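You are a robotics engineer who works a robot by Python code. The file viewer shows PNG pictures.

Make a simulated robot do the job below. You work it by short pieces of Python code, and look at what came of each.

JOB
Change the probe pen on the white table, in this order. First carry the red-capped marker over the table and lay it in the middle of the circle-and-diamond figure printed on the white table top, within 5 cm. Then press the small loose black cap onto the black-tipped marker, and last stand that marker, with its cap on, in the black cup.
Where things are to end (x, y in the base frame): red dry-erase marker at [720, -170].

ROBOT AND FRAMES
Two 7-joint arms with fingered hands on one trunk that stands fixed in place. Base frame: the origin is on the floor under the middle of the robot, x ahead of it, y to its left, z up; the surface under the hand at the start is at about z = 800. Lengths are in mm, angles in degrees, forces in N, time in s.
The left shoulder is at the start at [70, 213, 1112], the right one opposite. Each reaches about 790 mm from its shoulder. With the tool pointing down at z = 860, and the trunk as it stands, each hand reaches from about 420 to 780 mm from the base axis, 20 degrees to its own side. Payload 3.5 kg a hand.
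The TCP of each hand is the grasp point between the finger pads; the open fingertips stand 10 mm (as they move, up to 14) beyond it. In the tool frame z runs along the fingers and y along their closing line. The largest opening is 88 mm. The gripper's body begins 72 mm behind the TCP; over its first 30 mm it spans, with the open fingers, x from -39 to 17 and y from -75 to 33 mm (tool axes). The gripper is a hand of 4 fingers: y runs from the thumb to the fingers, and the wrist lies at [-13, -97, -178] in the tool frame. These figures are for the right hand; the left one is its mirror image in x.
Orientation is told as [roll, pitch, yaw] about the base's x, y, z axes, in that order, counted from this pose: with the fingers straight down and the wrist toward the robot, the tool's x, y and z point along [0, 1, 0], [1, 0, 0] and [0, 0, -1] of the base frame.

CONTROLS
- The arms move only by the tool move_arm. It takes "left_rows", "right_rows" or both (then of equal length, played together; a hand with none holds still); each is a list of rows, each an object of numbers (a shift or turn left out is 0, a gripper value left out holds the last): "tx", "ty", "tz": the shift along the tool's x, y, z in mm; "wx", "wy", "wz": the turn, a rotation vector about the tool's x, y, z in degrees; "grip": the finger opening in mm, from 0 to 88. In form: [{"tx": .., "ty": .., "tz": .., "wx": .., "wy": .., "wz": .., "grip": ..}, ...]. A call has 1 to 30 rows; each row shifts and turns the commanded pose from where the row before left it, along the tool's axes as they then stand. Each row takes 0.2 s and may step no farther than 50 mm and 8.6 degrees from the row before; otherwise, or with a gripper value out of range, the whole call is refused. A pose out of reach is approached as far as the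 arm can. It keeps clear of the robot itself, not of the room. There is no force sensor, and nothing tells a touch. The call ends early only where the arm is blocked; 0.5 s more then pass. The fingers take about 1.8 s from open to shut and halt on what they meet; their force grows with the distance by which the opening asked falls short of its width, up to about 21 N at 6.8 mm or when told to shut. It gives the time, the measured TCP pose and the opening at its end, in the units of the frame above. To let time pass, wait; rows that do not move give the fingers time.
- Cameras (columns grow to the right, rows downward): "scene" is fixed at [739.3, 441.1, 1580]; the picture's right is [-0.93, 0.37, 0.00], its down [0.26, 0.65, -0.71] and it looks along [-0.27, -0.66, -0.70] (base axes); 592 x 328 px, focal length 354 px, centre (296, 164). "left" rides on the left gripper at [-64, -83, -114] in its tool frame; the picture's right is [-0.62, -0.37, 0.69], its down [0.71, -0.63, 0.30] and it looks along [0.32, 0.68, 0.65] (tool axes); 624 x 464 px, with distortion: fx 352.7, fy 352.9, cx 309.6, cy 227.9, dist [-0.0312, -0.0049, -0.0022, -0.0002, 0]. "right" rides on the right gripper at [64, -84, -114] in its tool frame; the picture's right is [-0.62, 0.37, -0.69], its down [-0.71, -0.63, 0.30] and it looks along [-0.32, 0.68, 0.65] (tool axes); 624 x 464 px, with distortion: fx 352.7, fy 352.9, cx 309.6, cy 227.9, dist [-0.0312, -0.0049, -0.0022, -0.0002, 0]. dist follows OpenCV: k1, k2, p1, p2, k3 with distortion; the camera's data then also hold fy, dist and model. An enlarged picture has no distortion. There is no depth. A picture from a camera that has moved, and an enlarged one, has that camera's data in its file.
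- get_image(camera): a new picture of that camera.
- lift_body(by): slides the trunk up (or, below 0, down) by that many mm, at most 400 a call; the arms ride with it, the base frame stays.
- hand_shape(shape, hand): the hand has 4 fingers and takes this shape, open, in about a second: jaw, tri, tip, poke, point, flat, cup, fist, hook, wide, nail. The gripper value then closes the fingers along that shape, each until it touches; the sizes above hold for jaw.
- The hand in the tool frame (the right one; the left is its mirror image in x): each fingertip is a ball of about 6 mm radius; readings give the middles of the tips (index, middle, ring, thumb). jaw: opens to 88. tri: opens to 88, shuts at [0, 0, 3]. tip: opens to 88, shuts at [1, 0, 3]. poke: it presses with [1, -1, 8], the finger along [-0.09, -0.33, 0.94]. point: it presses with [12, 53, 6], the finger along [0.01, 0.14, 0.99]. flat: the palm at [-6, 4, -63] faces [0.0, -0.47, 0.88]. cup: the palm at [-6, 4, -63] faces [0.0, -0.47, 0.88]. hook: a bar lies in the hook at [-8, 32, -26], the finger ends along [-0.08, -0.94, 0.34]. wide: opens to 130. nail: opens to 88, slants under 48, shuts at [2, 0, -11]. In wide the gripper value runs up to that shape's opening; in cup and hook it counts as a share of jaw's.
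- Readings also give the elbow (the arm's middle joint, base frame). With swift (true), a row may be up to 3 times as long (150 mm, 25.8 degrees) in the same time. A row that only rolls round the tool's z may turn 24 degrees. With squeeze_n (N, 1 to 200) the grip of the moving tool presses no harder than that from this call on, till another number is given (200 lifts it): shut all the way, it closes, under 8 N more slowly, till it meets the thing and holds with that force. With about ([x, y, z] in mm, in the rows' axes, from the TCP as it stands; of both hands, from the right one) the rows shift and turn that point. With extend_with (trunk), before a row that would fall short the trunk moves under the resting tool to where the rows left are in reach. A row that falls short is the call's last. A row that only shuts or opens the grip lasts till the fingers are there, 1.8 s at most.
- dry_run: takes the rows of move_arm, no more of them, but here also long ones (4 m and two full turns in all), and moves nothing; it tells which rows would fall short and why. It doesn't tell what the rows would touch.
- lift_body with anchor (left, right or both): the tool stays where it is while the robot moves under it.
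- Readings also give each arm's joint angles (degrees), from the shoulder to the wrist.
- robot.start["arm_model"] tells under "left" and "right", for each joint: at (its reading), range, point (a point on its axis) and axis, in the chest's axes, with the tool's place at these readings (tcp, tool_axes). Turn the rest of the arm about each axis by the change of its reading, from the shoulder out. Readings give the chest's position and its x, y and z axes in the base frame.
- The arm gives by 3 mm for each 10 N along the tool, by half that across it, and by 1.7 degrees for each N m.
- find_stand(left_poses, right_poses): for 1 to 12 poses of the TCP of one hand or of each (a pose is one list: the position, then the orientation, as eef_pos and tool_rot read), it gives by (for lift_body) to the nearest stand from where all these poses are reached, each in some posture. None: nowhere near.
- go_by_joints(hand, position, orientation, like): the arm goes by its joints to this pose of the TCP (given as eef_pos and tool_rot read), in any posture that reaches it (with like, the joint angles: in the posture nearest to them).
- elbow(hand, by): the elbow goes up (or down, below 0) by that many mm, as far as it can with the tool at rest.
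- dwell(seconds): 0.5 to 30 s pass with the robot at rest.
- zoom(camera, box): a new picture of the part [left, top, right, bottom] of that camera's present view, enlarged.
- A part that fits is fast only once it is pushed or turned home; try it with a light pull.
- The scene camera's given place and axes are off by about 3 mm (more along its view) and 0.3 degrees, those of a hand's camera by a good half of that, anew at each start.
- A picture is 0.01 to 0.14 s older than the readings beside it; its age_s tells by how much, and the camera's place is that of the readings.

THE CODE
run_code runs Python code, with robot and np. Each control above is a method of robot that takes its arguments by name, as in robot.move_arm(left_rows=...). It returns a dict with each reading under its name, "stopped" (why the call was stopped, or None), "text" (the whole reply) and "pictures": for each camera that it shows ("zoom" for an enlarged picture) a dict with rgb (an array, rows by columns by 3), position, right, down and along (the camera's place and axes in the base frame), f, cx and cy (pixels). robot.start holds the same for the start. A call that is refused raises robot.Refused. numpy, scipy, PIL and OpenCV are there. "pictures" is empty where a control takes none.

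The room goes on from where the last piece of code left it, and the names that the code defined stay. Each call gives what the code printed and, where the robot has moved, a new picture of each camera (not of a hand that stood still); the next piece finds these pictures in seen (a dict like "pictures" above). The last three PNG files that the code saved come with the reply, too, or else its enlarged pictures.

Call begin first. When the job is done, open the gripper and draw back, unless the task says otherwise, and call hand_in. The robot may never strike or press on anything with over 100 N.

Request:
begin()

```text
The code runs in /workdir/runs/start0.
time: 0.0
left_eef_pos: [534.6, 35.4, 1166.7]
left_tool_rot: [0.0, 0.1, 0.0]
left_opening: 87.7
left_shape: jaw
left_fingertips: [[-5.6, 47.6, 2.5], [9.2, 50.1, 2.6], [22.4, 50.3, 0.0], [0.3, -49.5, 1.1]]
left_joint angles: [153.0, 3.6, 52.9, 81.4, 58.5, -30.7, -12.2]
left_elbow: [222.5, 209.4, 1366.5]
right_eef_pos: [438.2, -352.4, 1080.2]
right_tool_rot: [0.0, 0.2, -0.1]
right_opening: 87.6
right_shape: jaw
right_fingertips: [[5.2, 49.0, 1.8], [-10.0, 50.1, 2.7], [-22.5, 50.1, -0.4], [0.1, -49.8, 0.4]]
right_joint angles: [165.7, -8.2, -48.4, 119.4, -42.7, -18.4, -14.6]
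right_elbow: [161.1, -193.3, 1395.0]
trunk travel left (down, up): [-675.0, 165.0]
chest position: [3.0, -1.4, 1111.8]
chest axes: [[1.0, -0.0004, -0.0026], [0.0004, 1.0, 0.0007], [0.0026, -0.0007, 1.0]]
at 0 s; pictures: scene, right, left
```

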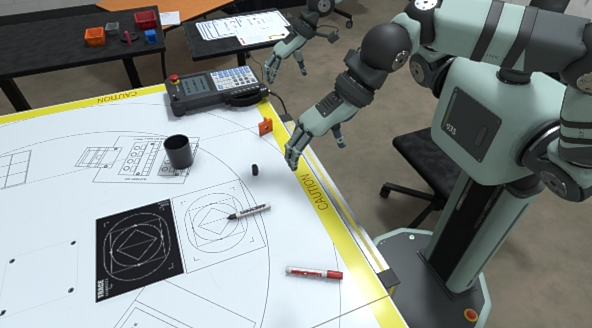

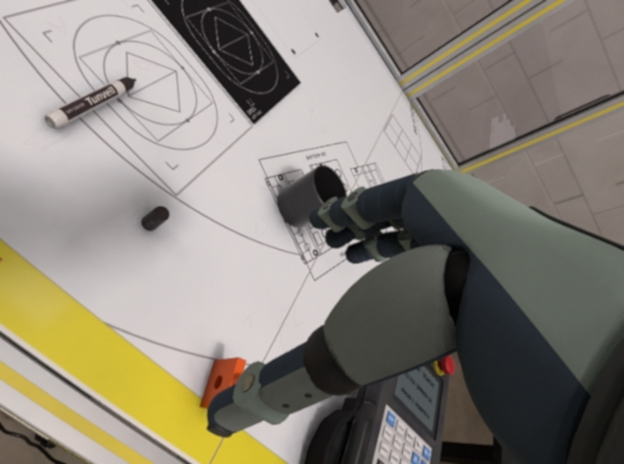

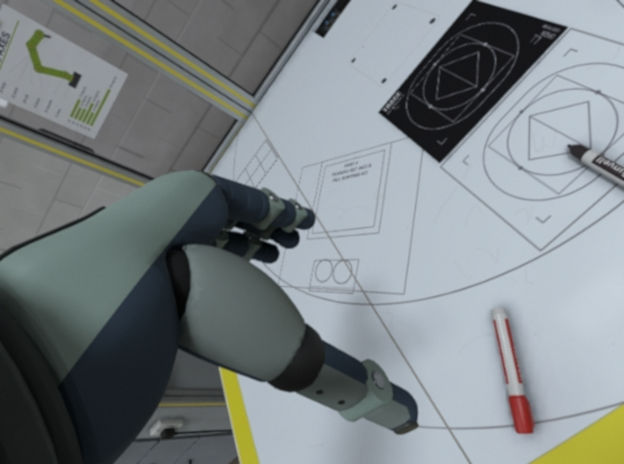

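```python
import numpy as np, json
from PIL import Image
print(robot.start.keys())
for k,v in robot.start['pictures'].items():
    print(k,{a:(b if a!='rgb' else b.shape) for a,b in v.items()})
print(robot.start['arm_model'])
z1=robot.zoom(camera='scene',box=[140,100,320,260])
z2=robot.zoom(camera='scene',box=[260,230,380,310])
print(z1['text'])
print({a:(b if a!='rgb' else b.shape) for a,b in z1['pictures']['zoom'].items()})
```

```text
dict_keys(['stopped', 'text', 'time', 'left_eef_pos', 'left_tool_rot', 'left_opening', 'left_shape', 'left_fingertips', 'left_joint angles', 'left_elbow', 'right_eef_pos', 'right_tool_rot', 'right_opening', 'right_shape', 'right_fingertips', 'right_joint angles', 'right_elbow', 'trunk travel left (down, up)', 'chest position', 'chest axes', 'pictures', 'arm_model'])
scene {'position': array([ 739.3,  441.1, 1580. ]), 'right': array([-0.9278,  0.373 ,  0.    ]), 'down': array([ 0.2615,  0.6506, -0.7129]), 'along': array([-0.2659, -0.6615, -0.7012]), 'f': 353.5, 'cx': 296.0, 'cy': 164.0, 'age_s': 0.095, 'rgb': (328, 592, 3)}
right {'position': array([ 354.9, -287.7, 1193.7]), 'right': array([ 0.3687, -0.62  ,  0.6926]), 'down': array([-0.6298, -0.7146, -0.3044]), 'along': array([ 0.6837, -0.3239, -0.654 ]), 'f': 352.7, 'cx': 309.6, 'cy': 227.9, 'fy': 352.9, 'dist': array([-0.0312, -0.0049, -0.0022, -0.0002,  0.    ]), 'model': 'radial', 'age_s': 0.125, 'rgb': (464, 624, 3)}
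left {'position': array([ 451.4,  -27. , 1279.7]), 'right': array([-0.3702, -0.62  , -0.6918]), 'down': array([-0.6302,  0.7148, -0.3033]), 'along': array([ 0.6825,  0.3237, -0.6553]), 'f': 352.7, 'cx': 309.6, 'cy': 227.9, 'fy': 352.9, 'dist': array([-0.0312, -0.0049, -0.0022, -0.0002,  0.    ]), 'model': 'radial', 'age_s': 0.125, 'rgb': (464, 624, 3)}
{'left': {'at': [153.01, 3.64, 52.87, 81.4, 58.53, -30.65, -12.2], 'range': [[-66.0, 170.0], [-23.0, 147.0], [-147.0, 147.0], [2.0, 144.0], [-84.0, 84.0], [-115.0, 115.0], [-172.0, 172.0]], 'point': [[67.1, 146.2, 0.2], [67.1, 213.7, 0.2], [107.0, 219.4, 79.0], [216.3, 209.6, 256.4], [364.7, 42.6, 262.6], [431.0, 50.4, 234.8], [464.3, 50.4, 191.0]], 'axis': [[0.0, -1.0, 0.0007], [-0.8923, 0.0003, 0.4515], [-0.4506, -0.0641, -0.8904], [0.6941, 0.6021, -0.3946], [0.3616, 0.1823, 0.9143], [0.1686, -0.9773, 0.1282], [-0.6045, 0.0003, 0.7966]], 'slides': [False, False, False, False, False, False, False], 'tcp': [528.5, 37.7, 57.3], 'tool_axes': [[-0.0002, 1.0, -0.0005], [1.0, 0.0002, 0.0034], [0.0034, -0.0005, -1.0]]}, 'right': {'at': [165.66, -8.24, -48.37, 119.43, -42.68, -18.37, -14.56], 'range': [[-66.0, 170.0], [-23.0, 147.0], [-147.0, 147.0], [2.0, 144.0], [-84.0, 84.0], [-115.0, 115.0], [-172.0, 172.0]], 'point': [[67.1, -144.6, 0.4], [67.1, -212.1, 0.5], [88.6, -199.3, 85.4], [158.1, -190.9, 281.9], [276.7, -356.3, 189.5], [335.8, -362.1, 148.2], [369.1, -362.1, 104.4]], 'axis': [[0.0, -1.0, 0.0007], [0.9695, -0.0002, -0.2451], [0.2426, 0.1441, 0.9594], [0.7013, 0.6573, -0.276], [-0.5407, 0.238, -0.8069], [-0.2006, -0.968, -0.1511], [0.605, -0.0011, -0.7962]], 'slides': [False, False, False, False, False, False, False], 'tcp': [433.4, -349.7, -29.2], 'tool_axes': [[0.0005, 1.0, -0.001], [1.0, -0.0005, 0.004], [0.004, -0.001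, -1.0]]}}
2.05 times; it has an f, cx and cy of its own
{'position': array([ 739.3,  441.1, 1580. ]), 'right': array([-0.9278,  0.373 ,  0.    ]), 'down': array([ 0.2615,  0.6506, -0.7129]), 'along': array([-0.2659, -0.6615, -0.7012]), 'f': 724.7, 'cx': 431.3, 'cy': 131.2, 'age_s': 0.095, 'rgb': (328, 592, 3)}
at 0 s; pictures: 002_zoom.png, 003_zoom.png
```

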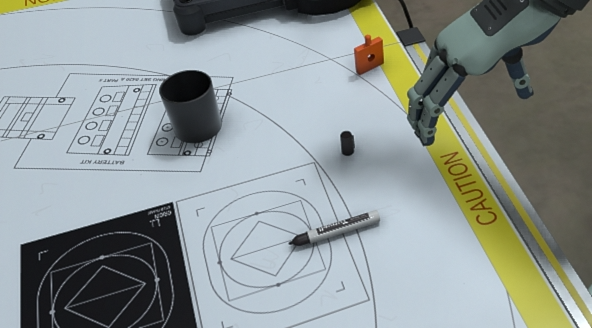

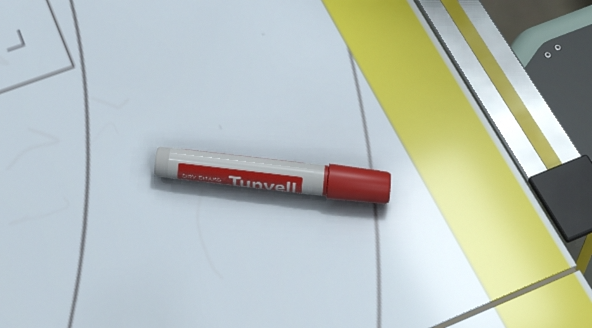

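```python
import cv2
from scipy.spatial.transform import Rotation as Rot
np.set_printoptions(precision=2,suppress=True)
def ray(p,u,v):
    if 'dist' in p and p.get('dist') is not None:
        K=np.array([[p['f'],0,p['cx']],[0,p.get('fy',p['f']),p['cy']],[0,0,1]])
        x,y=cv2.undistortPoints(np.array([[[u,v]]],float),K,np.array(p['dist'],float))[0,0]
    else:
        x=(u-p['cx'])/p['f'];y=(v-p['cy'])/p['f']
    d=np.array(p['along'])+x*np.array(p['right'])+y*np.array(p['down'])
    return np.array(p['position'],float),d/np.linalg.norm(d)
def onz(p,u,v,z):
    o,d=ray(p,u,v);return o+d*(z-o[2])/d[2]
def proj(p,X):
    X=np.array(X,float)-p['position']
    c=np.array([X@p['right'],X@p['down'],X@p['along']])
    if 'dist' in p and p.get('dist') is not None:
        K=np.array([[p['f'],0,p['cx']],[0,p.get('fy',p['f']),p['cy']],[0,0,1]])
        return cv2.projectPoints(c[None],np.zeros(3),np.zeros(3),K,np.array(p['dist'],float))[0][0,0]
    return np.array([p['cx']+p['f']*c[0]/c[2],p['cy']+p['f']*c[1]/c[2]])
def tri(*obs):
    A=np.zeros((3,3));b=np.zeros(3);rs=[]
    for p,u,v in obs:
        o,d=ray(p,u,v);M=np.eye(3)-np.outer(d,d);A+=M;b+=M@o;rs.append((o,M))
    X=np.linalg.solve(A,b)
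    return X,[round(float(np.linalg.norm(M@(X-o))),1) for o,M in rs]
def Z(cam,box):
    return robot.zoom(camera=cam,box=box)['pictures']['zoom']
S0=robot.start['pictures']
za=Z('scene',[235,155,275,185])
zb=Z('scene',[215,190,285,235])
zc=Z('right',[125,190,185,240])
zd=Z('right',[30,60,150,145])
```

```text
at 0 s; pictures: 005_zoom.png, 006_zoom.png, 007_zoom.png
```

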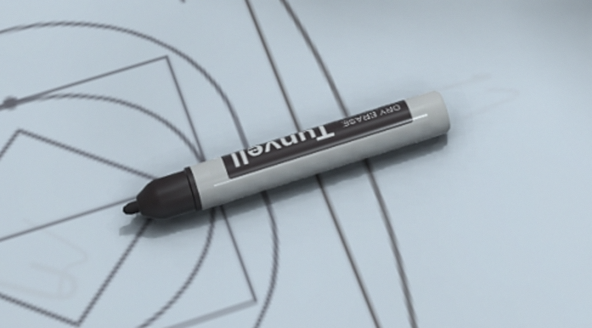

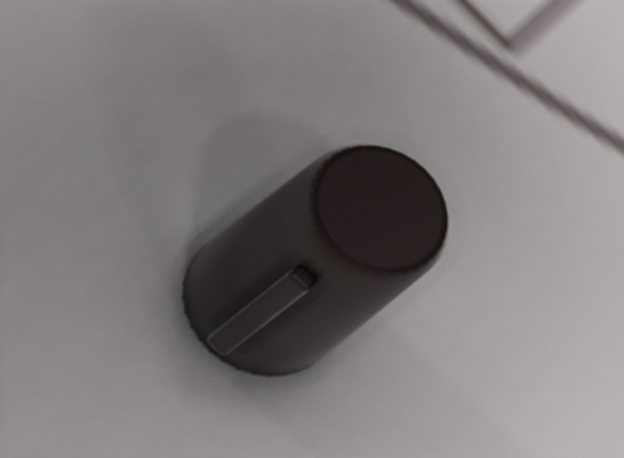

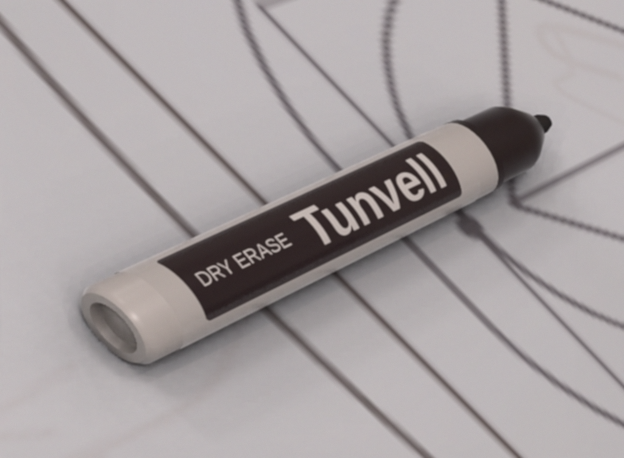

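```python
za=Z('scene',[240,158,270,182])
ze=Z('scene',[150,125,210,180])
zf=Z('right',[260,150,360,240])
```

```text
at 0 s; pictures: 008_zoom.png, 009_zoom.png, 010_zoom.png
```

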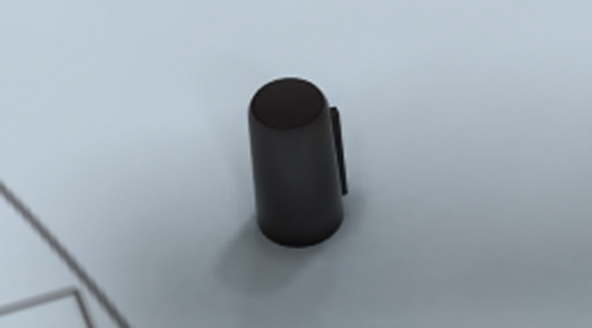

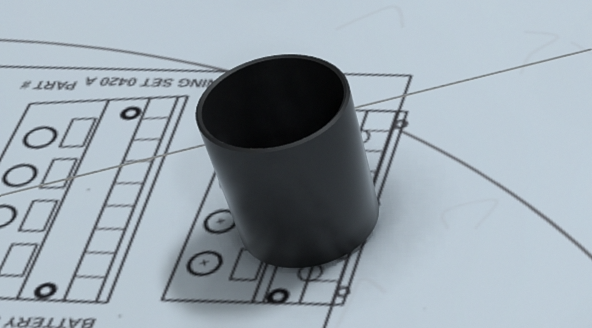

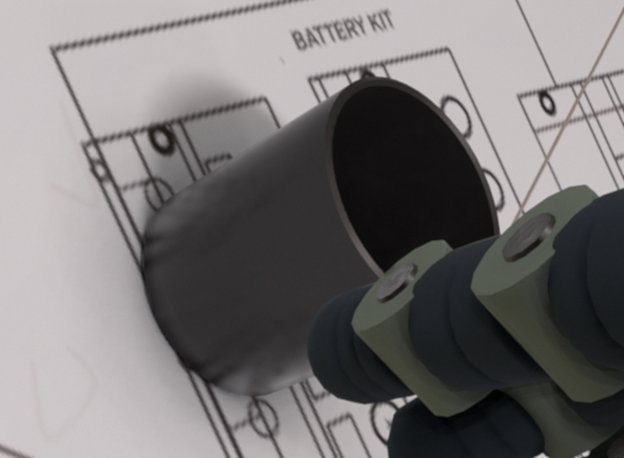

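```python
zs1=z1['pictures']['zoom']; zs2=z2['pictures']['zoom']
print('cap top',tri((za,287,103),(zc,381,208)))
print('tip',tri((zb,124,210),(zd,550,121)))
print('black tail',tri((zb,446,112),(zd,108,327)))
print('dot on table',tri((zb,10,102),(S0['right'],118,42)))
print('corner',tri((zs1,316,162),(S0['right'],177,194)))
print('corner2',tri((zs1,369,300),(S0['left'],542,250)))
print('corner2',tri((zs2,73,67),(S0['left'],542,250)))
zg=Z('left',[470,290,570,440])
zh=Z('left',[470,40,624,220])
zi=Z('scene',[165,175,275,285])
```

```text
cap top (array([ 572.81, -302.04,  832.48]), [2.6, 2.6])
tip (array([ 697.41, -160.45,  807.71]), [1.9, 1.9])
black tail (array([ 571.04, -159.82,  807.03]), [2.9, 2.9])
dot on table (array([ 702.54, -147.74,  864.33]), [34.9, 34.9])
corner (array([ 624.56, -297.53,  799.77]), [0.7, 0.7])
corner2 (array([623.09, -48.56, 792.1 ]), [3.5, 3.5])
corner2 (array([623.08, -48.56, 792.12]), [3.5, 3.5])
at 0 s; pictures: 011_zoom.png, 012_zoom.png, 013_zoom.png
```

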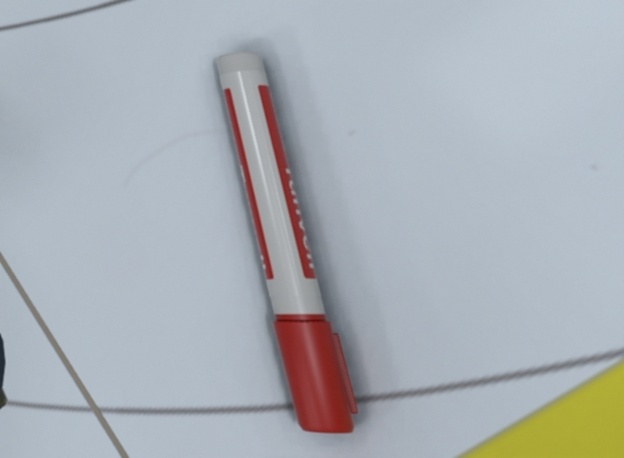

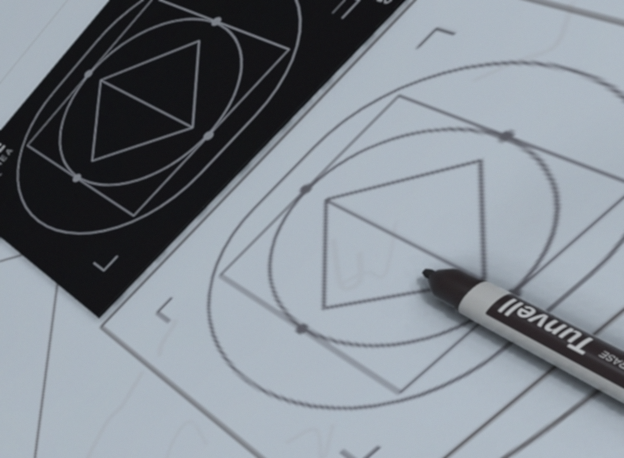

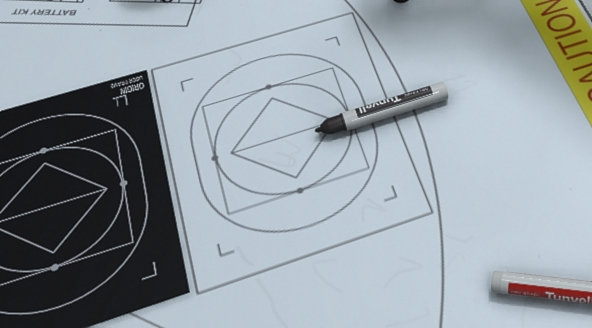

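```python
for z in (797,800):
  print('z',z)
  print(' diamond scene',[onz(zi,*p,z) for p in [(231,153),(272,98),(297,177)]])
  print(' diamond left',[onz(zh,*p,z) for p in [(327,200),(481,160),(324,308)]])
print([tri((zi,*a),(zh,*b)) for a,b in [((231,153),(327,200)),((272,98),(481,160)),((297,177),(324,308)),((268,87),(506,136)),((300,190),(301,328)),((215,158),(306,189))]])
print('red tail',onz(zg,238,58,808),onz(zs2,157,162,808))
print('red cap end',onz(zg,326,425,809),onz(zs2,389,187,809))
print('red cap start',onz(zg,301,318,809),onz(zs2,327,181,809))
print('black tip',onz(zh,424,272,808),onz(zb,124,210,808),onz(zd,550,121,808))
print('black tail',onz(zb,446,112,808),onz(zd,108,327,808))
print('black shoulder',onz(zb,196,187,808),onz(zd,478,155,808),onz(zh,472,297,808))
print('cup top',tri((ze,273,101),(zf,415,185)))
print('cap base', onz(za,300,217,799), onz(zc,252,305,799))
```

```text
z 797
 diamond scene [array([ 774.17, -174.44,  797.  ]), array([ 726.51, -222.7 ,  797.  ]), array([ 725.08, -127.14,  797.  ])]
 diamond left [array([ 765.85, -171.79,  797.  ]), array([ 718.68, -220.2 ,  797.  ]), array([ 718.75, -123.97,  797.  ])]
z 800
 diamond scene [array([ 774.04, -172.08,  800.  ]), array([ 726.56, -220.16,  800.  ]), array([ 725.14, -124.97,  800.  ])]
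 diamond left [array([ 763.9 , -170.89,  800.  ]), array([ 717.02, -219.  ,  800.  ]), array([ 717.09, -123.37,  800.  ])]
[(array([ 772.78, -176.25,  790.49]), [3.1, 3.1]), (array([ 724.95, -225.54,  789.89]), [2.8, 2.8]), (array([ 723.29, -126.9 ,  793.35]), [2.9, 2.9]), (array([ 725.58, -240.55,  789.22]), [3.0, 3.0]), (array([ 723.87, -112.18,  793.87]), [3.1, 3.1]), (array([ 787.33, -175.9 ,  791.23]), [2.8, 2.8])]
red tail [594.54  39.9  808.  ] [602.57  37.53 808.  ]
red cap end [479.41 106.36 809.  ] [484.71 102.44 809.  ]
red cap start [509.5   88.64 809.  ] [516.13  85.79 809.  ]
black tip [ 689.51 -159.54  808.  ] [ 698.69 -161.93  808.  ] [ 695.15 -159.71  808.  ]
black tail [ 573.43 -161.26  808.  ] [ 567.76 -158.79  808.  ]
black shoulder [ 671.28 -162.28  808.  ] [ 670.2  -159.62  808.  ] [ 663.72 -159.75  808.  ]
cup top (array([ 773.37, -436.1 ,  884.15]), [0.5, 0.5])
cap base [ 574.93 -302.15  799.  ] [ 567.57 -299.81  799.  ]
at 0 s; pictures: none, as the robot has not moved
```

```python
R0=np.array([[0,1,0],[1,0,0],[0,0,-1.]]).T
def Rm(rpy): return Rot.from_euler('xyz',rpy,degrees=True).as_matrix()@R0
def rpy(R): return Rot.from_matrix(R@R0.T).as_euler('xyz',degrees=True)
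ST=dict(robot.start)
def upd(r):
    for k,v in r.items():
        if k not in('pictures',): ST[k]=v
    return r
def pose(h): return np.array(ST[h+'_eef_pos'],float),Rm(ST[h+'_tool_rot'])
def mkrows(p0,Ra,p1,Rb,step=40,astep=7,n=None):
    p0=np.array(p0,float);p1=np.array(p1,float)
    rv=Rot.from_matrix(Ra.T@Rb).as_rotvec()
    if n is None: n=max(1,int(np.ceil(np.linalg.norm(p1-p0)/step)),int(np.ceil(np.degrees(np.linalg.norm(rv))/astep)))
    rows=[];R=Ra.copy();dR=Rot.from_rotvec(rv/n).as_matrix()
    for i in range(n):
        t=R.T@(p1-p0)/n;w=np.degrees(rv/n)
        rows.append(dict(tx=float(t[0]),ty=float(t[1]),tz=float(t[2]),wx=float(w[0]),wy=float(w[1]),wz=float(w[2])))
        R=R@dR
    return rows
def show(h):
    print(h,'pos',ST[h+'_eef_pos'],'rot',ST[h+'_tool_rot'],'open',ST[h+'_opening'],'q',ST[h+'_joint angles'],'elb',ST[h+'_elbow'],'chest z',ST['chest position'][2],'t',ST['time'])
def dry(h,wps):
    p,R=pose(h);rows=[]
    for q,o in wps:
        Rb=Rm(o) if np.ndim(o)==1 else o
        rows+=mkrows(p,R,q,Rb,n=1);p,R=np.array(q,float),Rb
    r=robot.dry_run(**{h+'_rows':rows});print(r['text']);return r
for nm,kw in [('red pick',dict(right_poses=[[538,72,810,0,0,60]])),('red place',dict(right_poses=[[728,-172,810,0,0,10]])),
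  ('blk pick',dict(right_poses=[[625,-160,810,0,0,90]])),('blk pick -90',dict(right_poses=[[625,-160,810,0,0,-90]])),('blk left +90',dict(left_poses=[[625,-160,810,0,0,90]])),('cap',dict(right_poses=[[572,-301,825,0,0,0]])),
  ('cup',dict(right_poses=[[750,-428,925,0,-22,-18]])),('cup0',dict(right_poses=[[773,-436,925,0,0,-18]]))]:
    try: print(nm,robot.find_stand(**kw)['text'])
    except Exception as e: print(nm,e)
print(Rm([0,-22,-18]))
```

```text
red pick by: -100.0
red place by: None
blk pick by: None
blk pick -90 by: None
blk left +90 by: None
cap by: 0.0
cup by: 0.0
cup0 by: None
[[ 0.31  0.88  0.36]
 [ 0.95 -0.29 -0.12]
 [ 0.    0.37 -0.93]]
at 0 s; pictures: scene
```

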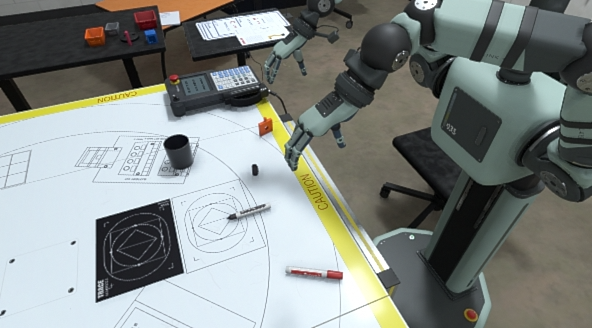

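```python
from scipy.optimize import least_squares
AM=robot.start['arm_model']
CH0=np.array(robot.start['chest position']);CA=np.array(robot.start['chest axes']).T
def fk(h,q,cz=None,pts=False):
    m=AM[h];R=np.eye(3);t=np.zeros(3);P=[]
    for i in range(7):
        a=np.array(m['axis'][i]);a=a/np.linalg.norm(a);c=np.array(m['point'][i])
        P.append(R@c+t)
        Ri=Rot.from_rotvec(a*np.radians(q[i]-m['at'][i])).as_matrix()
        t=R@(c-Ri@c)+t;R=R@Ri
    ch=CH0.copy();ch[2]=ST['chest position'][2] if cz is None else cz
    p=ch+CA@(R@np.array(m['tcp'])+t);Rt=CA@R@np.array(m['tool_axes']).T
    if pts: return p,Rt,[ch+CA@x for x in P]
    return p,Rt
rng=np.random.default_rng(0)
def ik(h,p,R,cz=None,q0=None,tries=8,margin=3):
    lo=np.array(AM[h]['range'])[:,0]+margin;hi=np.array(AM[h]['range'])[:,1]-margin
    def f(q):
        a,B=fk(h,q,cz);return np.r_[a-p,200*Rot.from_matrix(B@R.T).as_rotvec()]
    out=[]
    for k in range(tries):
        s=np.array(ST[h+'_joint angles'] if q0 is None else q0) if k==0 else rng.uniform(lo,hi)
        r=least_squares(f,np.clip(s,lo+.01,hi-.01),bounds=(lo,hi),max_nfev=40)
        out.append((np.linalg.norm(r.fun),r.x))
        if out[-1][0]<0.5: break
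    return min(out,key=lambda x:x[0])
import time
t0=time.time()
print(fk('right',ST['right_joint angles']))
for nm,h,p,o in [('red place','right',[728,-172,810],[0,0,10]),('red place','right',[724,-172,810],[0,-10,10]),('red place','right',[724,-172,810],[0,-15,10]),('blk','right',[625,-160,810],[0,0,90]),('blk','right',[610,-160,810],[0,0,90]),('blkL','left',[610,-160,810],[0,0,-90]),('red pick','right',[538,72,810],[0,0,60]),('red pick L','left',[538,72,810],[0,0,60])]:
    for cz in (1112,1012):
        e,q=ik(h,np.array(p,float),Rm(o),cz,tries=3);print(nm,p,o,cz,round(e,1),q)
print(time.time()-t0)
```

```text
(array([ 436.16, -351.47, 1081.55]), array([[ 0.,  1.,  0.],
       [ 1., -0., -0.],
       [-0.,  0., -1.]]))
red place [728, -172, 810] [0, 0, 10] 1112 0.0 [  79.21   -6.21 -127.52    6.1   -37.01   30.39  112.01]
red place [728, -172, 810] [0, 0, 10] 1012 0.0 [  89.97    5.06  129.56    7.04   53.47   27.13 -120.01]
red place [724, -172, 810] [0, -10, 10] 1112 0.0 [ 79.    23.1   89.99  48.87  33.32  14.43 -82.93]
red place [724, -172, 810] [0, -10, 10] 1012 0.5 [112.05 -13.64 -31.36  59.56 -29.42  -0.69  20.81]
red place [724, -172, 810] [0, -15, 10] 1112 0.0 [ 99.62  12.87  26.39  58.8    4.37   6.85 -32.22]
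red place [724, -172, 810] [0, -15, 10] 1012 0.0 [116.22  -7.89 -15.95  66.51 -18.75   3.89   6.95]
blk [625, -160, 810] [0, 0, 90] 1112 0.0 [ 84.39  11.87  28.3   19.42 -28.85 -71.15 -75.76]
blk [625, -160, 810] [0, 0, 90] 1012 0.0 [ 95.59  13.89  24.6   23.51 -45.47 -75.1  -55.89]
blk [610, -160, 810] [0, 0, 90] 1112 0.0 [ 84.78  12.85  18.73  20.55 -49.11 -65.34 -58.23]
blk [610, -160, 810] [0, 0, 90] 1012 0.0 [ 96.64  14.21  16.48  24.9  -61.21 -69.11 -42.71]
blkL [610, -160, 810] [0, 0, -90] 1112 29.2 [ 85.39 -20.    35.78  19.89  -0.16 -49.28 -77.23]
blkL [610, -160, 810] [0, 0, -90] 1012 20.2 [ 96.19 -20.    36.87  20.83  -1.71 -58.07 -69.21]
red pick [538, 72, 810] [0, 0, 60] 1112 0.0 [ 85.24  11.28  82.19  75.35  43.36   4.36 -88.06]
red pick [538, 72, 810] [0, 0, 60] 1012 4.8 [129.85 -13.22  16.57  85.3  -20.18 -12.61 -30.85]
red pick L [538, 72, 810] [0, 0, 60] 1112 0.3 [108.68 -19.26  34.79  71.97  68.68 -15.39  54.78]
red pick L [538, 72, 810] [0, 0, 60] 1012 0.3 [125.96 -19.72  34.49  78.94  65.98 -27.84  53.05]
4.755636692047119
at 0 s; pictures: none, as the robot has not moved
```

```python
CMD={h:pose(h) for h in('left','right')}
LAST={}
def mv(h,p=None,o=None,step=40,astep=7,grip=None,n=None,hold=0,base='meas',quiet=False,**kw):
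    p0,Ra=pose(h) if base=='meas' else CMD[h]
    p1=p0 if p is None else np.array(p,float)
    Rb=Ra if o is None else (Rm(o) if np.ndim(o)==1 else np.array(o))
    rows=mkrows(p0,Ra,p1,Rb,step,astep,n)
    if grip is not None: rows[0]['grip']=float(grip)
    rows+= [dict(tx=0.) for _ in range(hold)]
    while rows:
        r=upd(robot.move_arm(**{h+'_rows':rows[:30]},**kw));rows=rows[30:]
        LAST.update(r['pictures'])
        if r['stopped']: print('STOPPED',r['stopped']);break
    CMD[h]=(p1,Rb)
    a,B=pose(h)
    if not quiet: show(h);print('   err',a-p1,np.degrees(Rot.from_matrix(B@Rb.T).as_rotvec()))
    return r
def grip(h,g,**kw):
    r=upd(robot.move_arm(**{h+'_rows':[dict(grip=float(g))]},**kw));LAST.update(r['pictures'])
    print(h,'open',ST[h+'_opening'],'tips',ST[h+'_fingertips'],'pos',ST[h+'_eef_pos'],ST[h+'_tool_rot'],r['stopped']);return r
r=mv('left',[480,300,1080],[0,0,0])
print(r['text'])
for g in (60,45,35,25,18,10): grip('right',g)
grip('right',45)
```

```text
left pos [478.5, 301.0, 1080.8] rot [-0.1, 0.2, 0.0] open 87.7 q [159.4, 54.6, 45.1, 112.8, 67.1, -10.1, -37.1] elb [156.7, 443.2, 1279.4] chest z 1110.7 t 2.8
   err [-1.5  1.   0.8] [-0.1  0.2  0. ]
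time: 2.8
left_eef_pos: [478.5, 301.0, 1080.8]
left_tool_rot: [-0.1, 0.2, 0.0]
left_opening: 87.7
left_shape: jaw
left_fingertips: [[-5.6, 47.6, 2.5], [9.2, 50.1, 2.6], [22.4, 50.3, 0.0], [0.3, -49.5, 1.1]]
left_joint angles: [159.4, 54.6, 45.1, 112.8, 67.1, -10.1, -37.1]
left_elbow: [156.7, 443.2, 1279.4]
right_eef_pos: [438.4, -349.7, 1079.6]
right_tool_rot: [0.0, 0.2, 0.0]
right_opening: 87.6
right_shape: jaw
right_fingertips: [[5.2, 49.0, 1.8], [-10.0, 50.1, 2.7], [-22.5, 50.1, -0.4], [0.1, -49.8, 0.4]]
right_joint angles: [165.6, -8.2, -48.3, 119.3, -42.7, -18.5, -14.5]
right_elbow: [161.1, -193.3, 1395.0]
left joints allow a turn about the tool's z of: [230.0, -120.0]
trunk travel left (down, up): [-675.0, 165.0]
chest position: [1.9, 0.2, 1110.7]
chest axes: [[1.0, 0.0, -0.0022], [0.0, 1.0, -0.0005], [0.0022, 0.0005, 1.0]]
right open 62.8 tips [[4.4, 36.1, 4.0], [-8.6, 35.9, 3.2], [-22.7, 37.3, 0.0], [0.9, -37.7, 3.3]] pos [435.9, -351.0, 1081.2] [0.0, 0.2, 0.0] None
right open 45.4 tips [[5.5, 27.7, 3.1], [-8.8, 29.0, 3.4], [-22.3, 29.2, 0.6], [0.5, -29.0, 3.4]] pos [436.0, -351.1, 1081.2] [0.0, 0.2, -0.1] None
right open 35.2 tips [[4.9, 23.7, 2.8], [-8.9, 23.2, 2.5], [-23.8, 24.4, 0.5], [0.2, -24.0, 1.0]] pos [436.0, -351.1, 1081.2] [0.0, 0.2, -0.1] None
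right open 24.6 tips [[4.8, 17.9, 3.8], [-8.7, 19.5, 3.7], [-23.1, 18.7, -0.6], [0.3, -19.0, 1.5]] pos [436.0, -351.1, 1081.2] [0.0, 0.2, 0.0] None
right open 18.5 tips [[5.5, 12.1, 3.2], [-9.5, 13.3, 2.9], [-23.6, 14.8, 0.3], [-0.5, -11.1, 1.1]] pos [436.0, -351.1, 1081.2] [0.0, 0.2, -0.1] None
right open 9.6 tips [[4.7, 9.1, 2.3], [-8.9, 11.2, 3.3], [-23.1, 11.2, -0.7], [0.1, -9.8, 1.9]] pos [436.0, -351.1, 1081.2] [0.0, 0.2, -0.1] None
right open 44.6 tips [[4.7, 28.9, 3.8], [-8.7, 28.2, 4.1], [-22.8, 27.5, 0.1], [-0.3, -27.9, 3.1]] pos [436.0, -351.1, 1081.2] [0.0, 0.2, -0.1] None
at 12 s; pictures: scene, right, left
```

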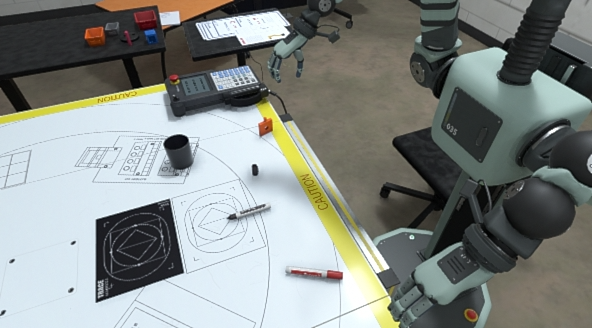

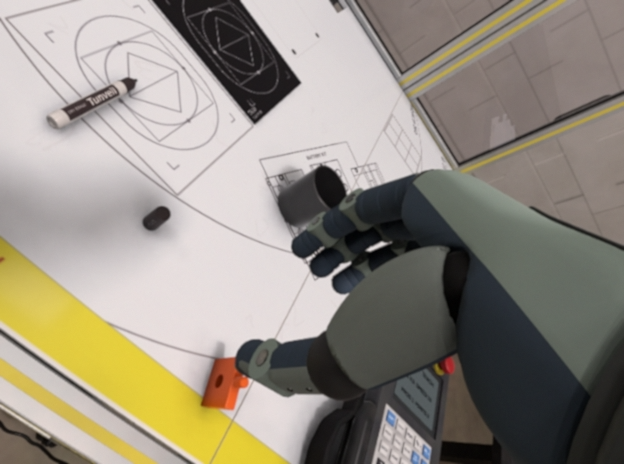

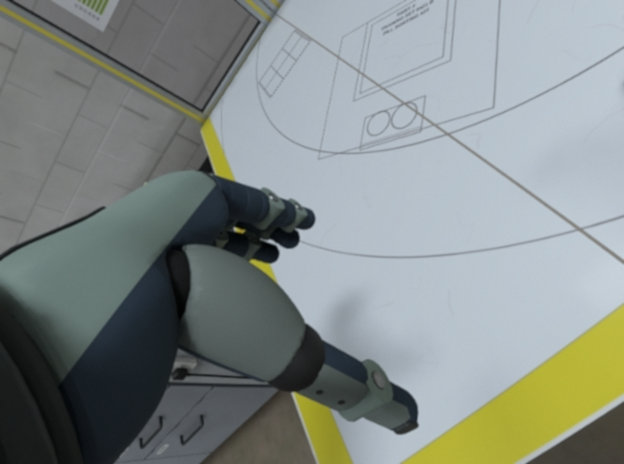

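```python
r=upd(robot.lift_body(by=-70));show('right');show('left')
r=mv('right',[560,-300,940],[0,0,0],hold=2)
V1=robot.get_image(camera='right')['pictures']['right']
Image.fromarray(V1['rgb']).save('v1.png')
c=proj(V1,[572,-301,815]);print(c)
V1cap=Z('right',[int(c[0]-52),int(c[1]-39),int(c[0]+52),int(c[1]+39)])
dry('right',[([560,-170,940],[0,0,45]),([538,72,930],Rot.from_euler('z',60,degrees=True).as_matrix()@Rm([0,-8,0])),([538,72,810],Rot.from_euler('z',60,degrees=True).as_matrix()@Rm([0,-8,0])),([538,72,900],[0,-8,60]),([725,-172,900],[0,-8,10]),([725,-172,810],[0,-8,10])])
```

```text
right pos [436.8, -350.2, 1011.5] rot [0.0, 0.2, 0.0] open 44.9 q [165.6, -8.1, -48.5, 119.6, -42.6, -18.3, -14.8] elb [162.3, -193.2, 1323.8] chest z 1042.7 t 13.7
left pos [479.1, 300.9, 1013.3] rot [0.0, 0.1, 0.0] open 87.7 q [158.5, 55.1, 46.4, 112.8, 67.8, -9.6, -37.2] elb [158.6, 443.0, 1211.5] chest z 1042.7 t 13.7
right pos [560.8, -299.6, 939.0] rot [0.0, 0.2, 0.0] open 44.9 q [145.8, -7.6, -33.6, 101.9, -34.5, -8.9, 1.1] elb [253.2, -189.4, 1273.5] chest z 1043.3 t 15.2
   err [ 0.8  0.4 -1. ] [0.  0.2 0. ]
[178.09 311.75]
every row is in reach
right fingertips at the last pose, as now bent (base frame): [[753.0, -163.0, 812.0], [756.0, -177.0, 812.0], [758.0, -191.0, 816.0], [698.0, -178.0, 804.0]]
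at 15 s; pictures: scene, right, left, v1.png
```

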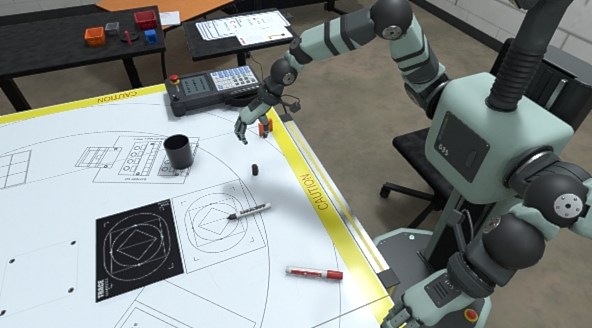

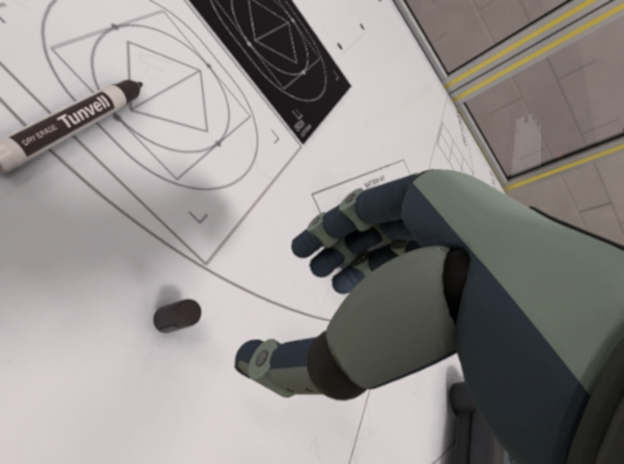

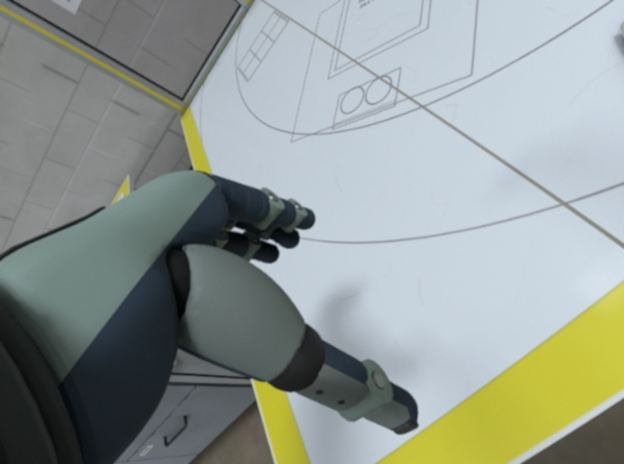

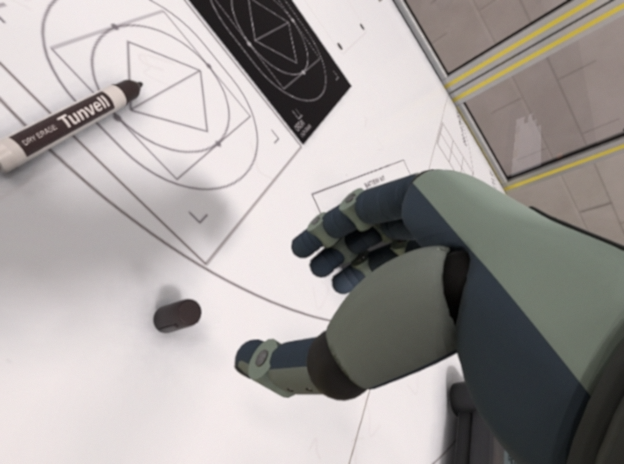

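```python
def img(cam): return robot.get_image(camera=cam)['pictures'][cam]
def Zat(cam,P,X,w=60):
    c=proj(P,X);H,W=P['rgb'].shape[:2];h=w*H/W
    l=int(np.clip(c[0]-w,0,W-2*w));t=int(np.clip(c[1]-h,0,H-2*h))
    return Z(cam,[l,t,int(l+2*w),int(t+2*h)])
def save(P,n): Image.fromarray(P['rgb']).save(n)
V1fig=Z('right',[60,0,260,150]);save(V1fig,'a.png')
r=mv('right',[640,-180,930],[0,-8,40],hold=2)
V2=img('right');V2fig=Zat('right',V2,[700,-170,800],110);save(V2fig,'b.png')
r=mv('right',[538,72,900],[0,-8,60],hold=2)
V3=img('right');V3red=Zat('right',V3,[538,72,808],150);save(V3red,'c.png')
```

```text
right pos [642.1, -179.5, 929.3] rot [-0.1, -8.3, 40.1] open 44.9 q [130.7, 0.7, -22.1, 73.4, -51.0, -13.4, -17.1] elb [310.4, -228.4, 1216.0] chest z 1043.3 t 17.1
   err [ 2.1  0.5 -0.7] [ 0.12 -0.29  0.09]
right pos [536.4, 69.8, 900.3] rot [-0.5, -7.7, 59.5] open 44.9 q [139.2, -10.9, 15.3, 91.7, -26.0, -8.8, -28.8] elb [281.0, -151.1, 1241.9] chest z 1041.5 t 19.1
   err [-1.6 -2.2  0.3] [-0.51 -0.28 -0.57]
at 19 s; pictures: scene, right, a.png, b.png, c.png
```

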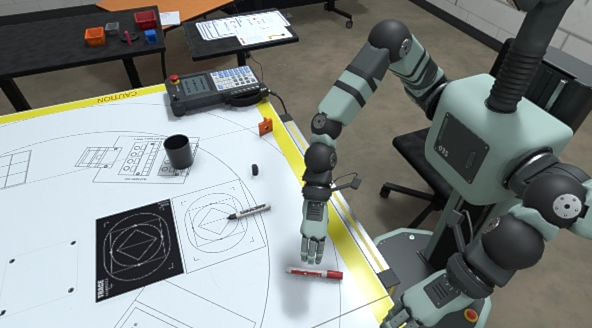

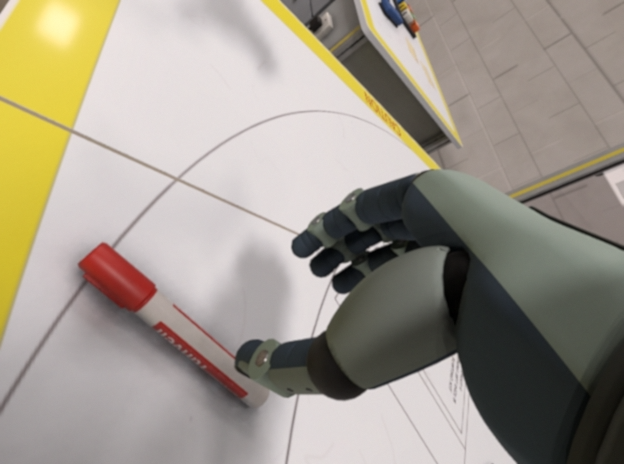

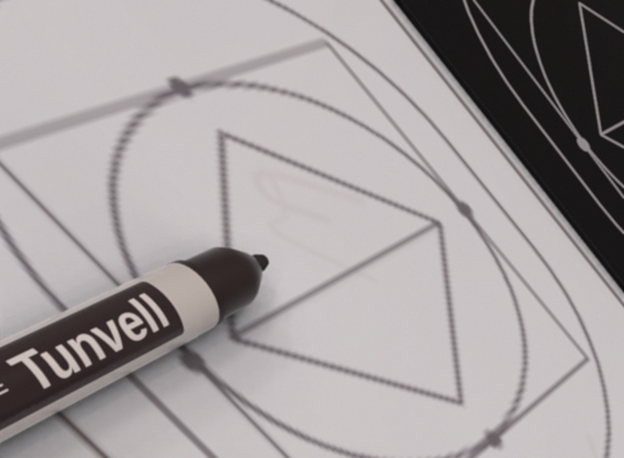

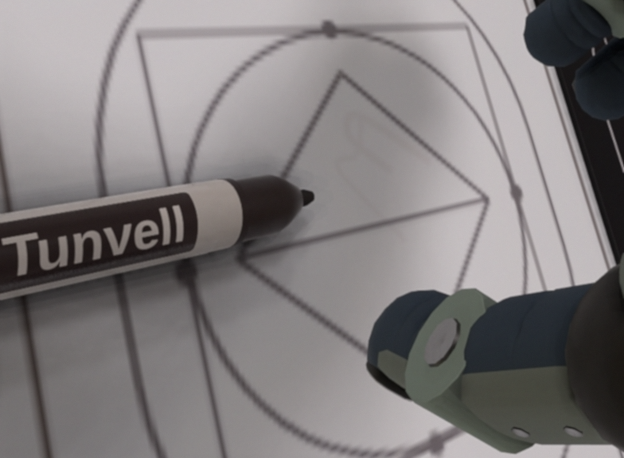

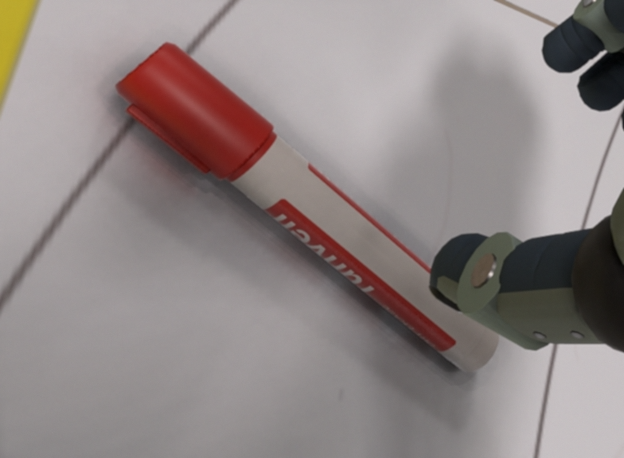

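```python
for a,b in [((221,132),(341,73)),((440,222),(487,199)),((235,338),(243,260)),((179,87),(329,29)),((464,209),(516,192)),((192,358),(186,270)),((492,438),(436,441)),((327,42),(467,26))]:
    print(tri((V1fig,*a),(V2fig,*b)), onz(V1fig,*a,800),onz(V2fig,*b,800))
print('tip',tri((V1fig,268,260),(V2fig,314,195)))
print('shoulder',tri((V1fig,207,287),(V2fig,241,210)))
for z in (807,809):
  a=onz(V3red,144,66,z);b=onz(V3red,253,157,z);c=onz(V3red,480,350,z)
  print(a,b,c,np.degrees(np.arctan2(*(a-c)[[1,0]])),np.linalg.norm(a-c))
print('body dia',np.linalg.norm(onz(V3red,279,137,809)-onz(V3red,232,182,809)))
print(tri((V3red,144,66),(zg,326,425)),tri((V3red,253,157),(zg,301,322)))
print('line cross',tri((V3,177,179),(S0['scene'],340,317)))
```

```text
(array([ 708.98, -129.84,  815.33]), [0.0, 0.0]) [ 723.82 -122.99  800.  ] [ 722.16 -125.14  800.  ]
(array([ 756.64, -174.84,  812.98]), [0.4, 0.4]) [ 772.29 -171.6   800.  ] [ 769.9  -173.44  800.  ]
(array([ 666.87, -174.99,  811.85]), [0.3, 0.3]) [ 675.78 -171.82  800.  ] [ 674.95 -174.04  800.  ]
(array([ 709.68, -115.58,  814.13]), [0.1, 0.1]) [ 723.26 -108.43  800.  ] [ 721.9  -110.38  800.  ]
(array([ 772.74, -174.54,  811.1 ]), [0.1, 0.1]) [ 786.43 -171.73  800.  ] [ 785.1  -173.42  800.  ]
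(array([ 650.92, -174.52,  813.85]), [0.0, 0.0]) [ 660.96 -170.96  800.  ] [ 659.   -173.13  800.  ]
(array([ 714.06, -234.45,  809.5 ]), [0.0, 0.0]) [ 723.22 -234.34  800.  ] [ 722.26 -236.12  800.  ]
(array([ 769.64, -115.82,  813.93]), [0.2, 0.2]) [ 786.91 -108.85  800.  ] [ 785.09 -110.62  800.  ]
tip (array([ 688.35, -163.59,  817.22]), [0.1, 0.1])
shoulder (array([ 662.12, -164.72,  823.33]), [0.1, 0.1])
[482.1  106.95 807.  ] [515.11  87.78 807.  ] [600.55  37.11 807.  ] 149.47421590451097 137.50811577673164
[481.57 106.04 809.  ] [514.24  87.07 809.  ] [598.81  36.91 809.  ] 149.47421590451097 136.1056872629455
body dia 19.1378768133594
(array([479.56, 104.07, 814.8 ]), [0.8, 0.8]) (array([507.34,  83.9 , 823.75]), [2.1, 2.1])
line cross (array([529.91, 184.45, 799.16]), [2.3, 2.3])
at 19 s; pictures: none, as the robot has not moved
```

```python
r=mv('right',[540,71.5,838],[0,-5,59.5],step=20,grip=42,hold=3)
V4=img('right');V4red=Zat('right',V4,[505,92,808],150);save(V4red,'a.png')
dry('right',[([538,72,810],[0,-5,59.5]),([538,72,900],[0,-5,60]),([725,-172,900],[0,-5,10]),([725,-172,810],[0,-5,10])])
```

```text
right pos [538.8, 73.1, 838.5] rot [0.5, -5.3, 60.0] open 41.7 q [129.6, -11.1, 16.7, 88.3, -21.7, -7.1, -33.3] elb [310.5, -147.4, 1203.1] chest z 1041.7 t 20.5
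   err [-1.2  1.6  0.5] [0.51 0.28 0.54]
every row is in reach
right fingertips at the last pose, as now bent (base frame): [[752.0, -163.0, 809.0], [754.0, -177.0, 809.0], [757.0, -191.0, 813.0], [699.0, -178.0, 805.0]]
at 21 s; pictures: scene, right, a.png
```

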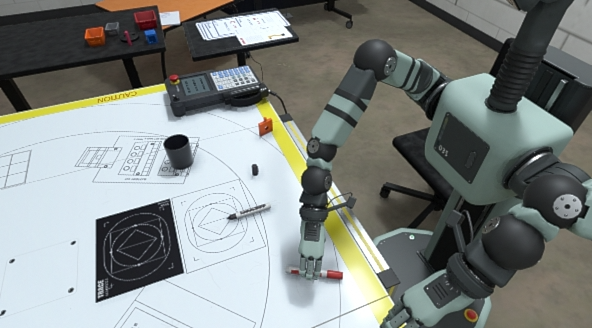

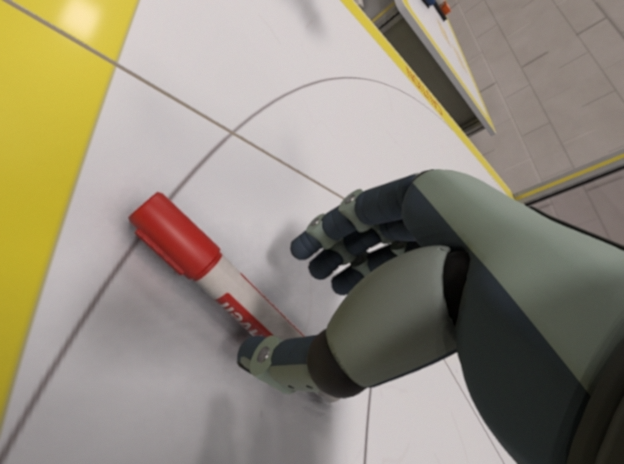

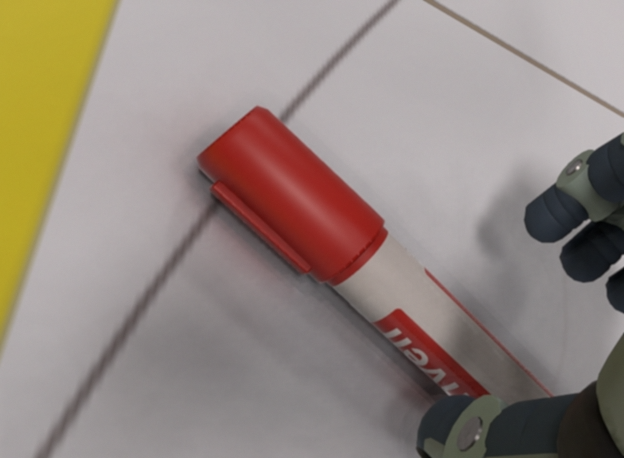

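```python
print('line cross',tri((V3,177,179),(V4,232,132)),tri((V4,232,132),(S0['scene'],340,317)))
print('yellow cross',tri((V3,73,131),(V4,115,64)))
print('clip end',tri((V3red,131,108),(V4red,216,186)),tri((V3red,207,169),(V4red,305,269)))
print('label corner',tri((V3red,284,199),(V4red,400,309)))
print('cap end',tri((V3red,144,66),(V4red,229,134)),'cap start',tri((V3red,253,157),(V4red,358,257)))
for z in (807,809):
  a=onz(V4red,229,134,z);b=onz(V4red,358,257,z)
  print(a,b,np.degrees(np.arctan2(*(a-b)[[1,0]])))
r=upd(robot.dwell(seconds=0.5));show('right')
```

```text
line cross (array([526.39, 183.16, 802.39]), [0.1, 0.1]) (array([529.95, 184.66, 799.81]), [2.4, 2.4])
yellow cross (array([456.46, 185.57, 799.92]), [0.6, 0.6])
clip end (array([481.35,  94.17, 808.17]), [0.1, 0.1]) (array([503.61,  82.31, 806.18]), [0.1, 0.1])
label corner (array([520.64,  73.61, 818.15]), [0.2, 0.2])
cap end (array([480.95, 105.17, 810.99]), [0.1, 0.1]) cap start (array([513.75,  86.47, 810.36]), [0.1, 0.1])
[482.16 107.67 807.  ] [515.77  87.96 807.  ] 149.61348687732405
[481.51 106.43 809.  ] [514.63  87.01 809.  ] 149.6134868773241
right pos [538.8, 73.1, 838.5] rot [0.5, -5.3, 60.0] open 41.7 q [129.6, -11.2, 16.7, 88.3, -21.7, -7.1, -33.2] elb [310.5, -147.4, 1203.1] chest z 1041.7 t 21.0
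at 21 s; pictures: scene
```

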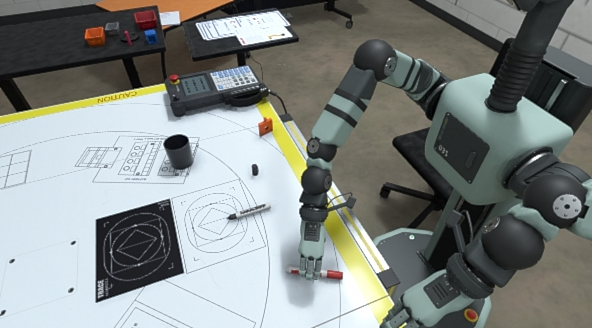

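```python
r=mv('right',[540,71.2,820],[0,-5,59.6],step=10,hold=2)
r=mv('right',[540,71.2,812],[0,-5,59.6],step=4,hold=2)
grip('right',0,squeeze_n=12)
save(img('right'),'a.png')
r=mv('right',[540,71.2,850],None,step=8,hold=1)
print(ST['right_fingertips'])
```

```text
right pos [540.0, 70.1, 818.4] rot [0.0, -4.8, 59.6] open 41.7 q [127.3, -12.0, 16.0, 88.0, -21.0, -5.1, -33.9] elb [314.6, -142.4, 1196.1] chest z 1041.7 t 22.1
   err [ 0.  -1.1 -1.6] [-0.17  0.1  -0.  ]
right pos [540.1, 70.9, 811.4] rot [0.0, -4.8, 59.6] open 41.7 q [126.4, -12.3, 15.9, 87.5, -20.9, -4.7, -34.0] elb [316.7, -141.5, 1193.0] chest z 1041.7 t 22.9
   err [ 0.1 -0.3 -0.6] [-0.17  0.1  -0.  ]
right open 9.2 tips [[4.0, 10.3, 3.3], [-9.0, 10.7, 2.6], [-24.1, 6.7, 1.0], [1.1, -13.7, 3.9]] pos [540.0, 70.9, 811.3] [-0.1, -4.8, 59.6] None
right pos [542.1, 71.4, 851.2] rot [0.0, -4.8, 59.6] open 8.7 q [131.6, -11.3, 17.0, 88.2, -21.1, -8.7, -31.9] elb [305.4, -146.8, 1212.6] chest z 1041.7 t 26.2
   err [2.1 0.2 1.2] [0.05 0.09 0.01]
[[5.8, 9.1, 3.7], [-9.9, 9.5, 2.5], [-24.1, 6.7, 1.0], [0.9, -13.9, 2.9]]
at 26 s; pictures: scene, right, a.png
```

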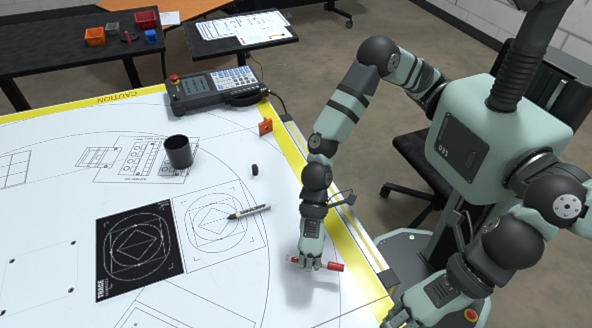

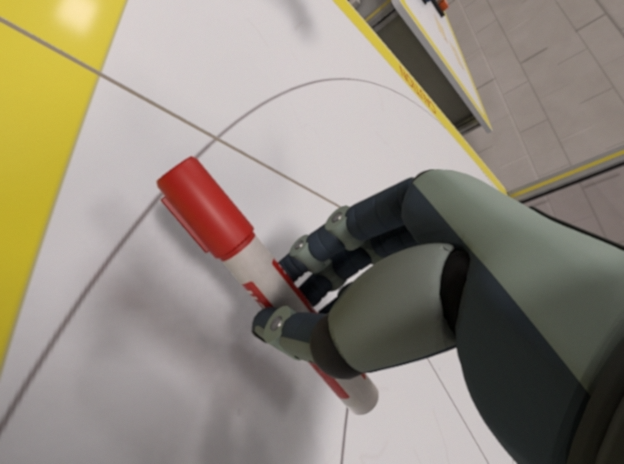

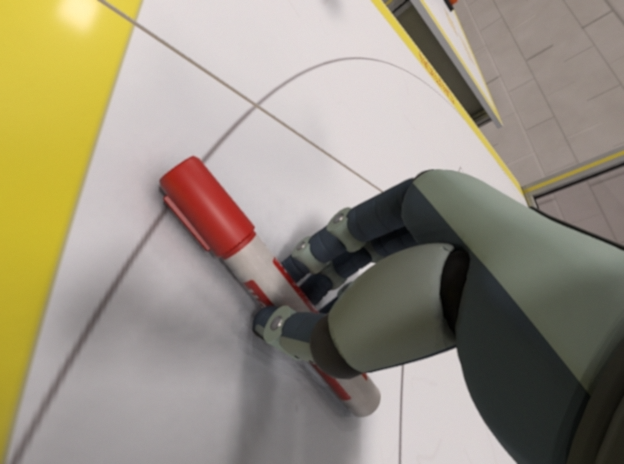

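```python
V5=img('right');V5z=Z('right',[130,130,410,440]);save(V5z,'a.png')
Sc=img('scene');S5=Zat('scene',Sc,[540,71,850],50);save(S5,'b.png')
```

```text
at 26 s; pictures: a.png, b.png
```

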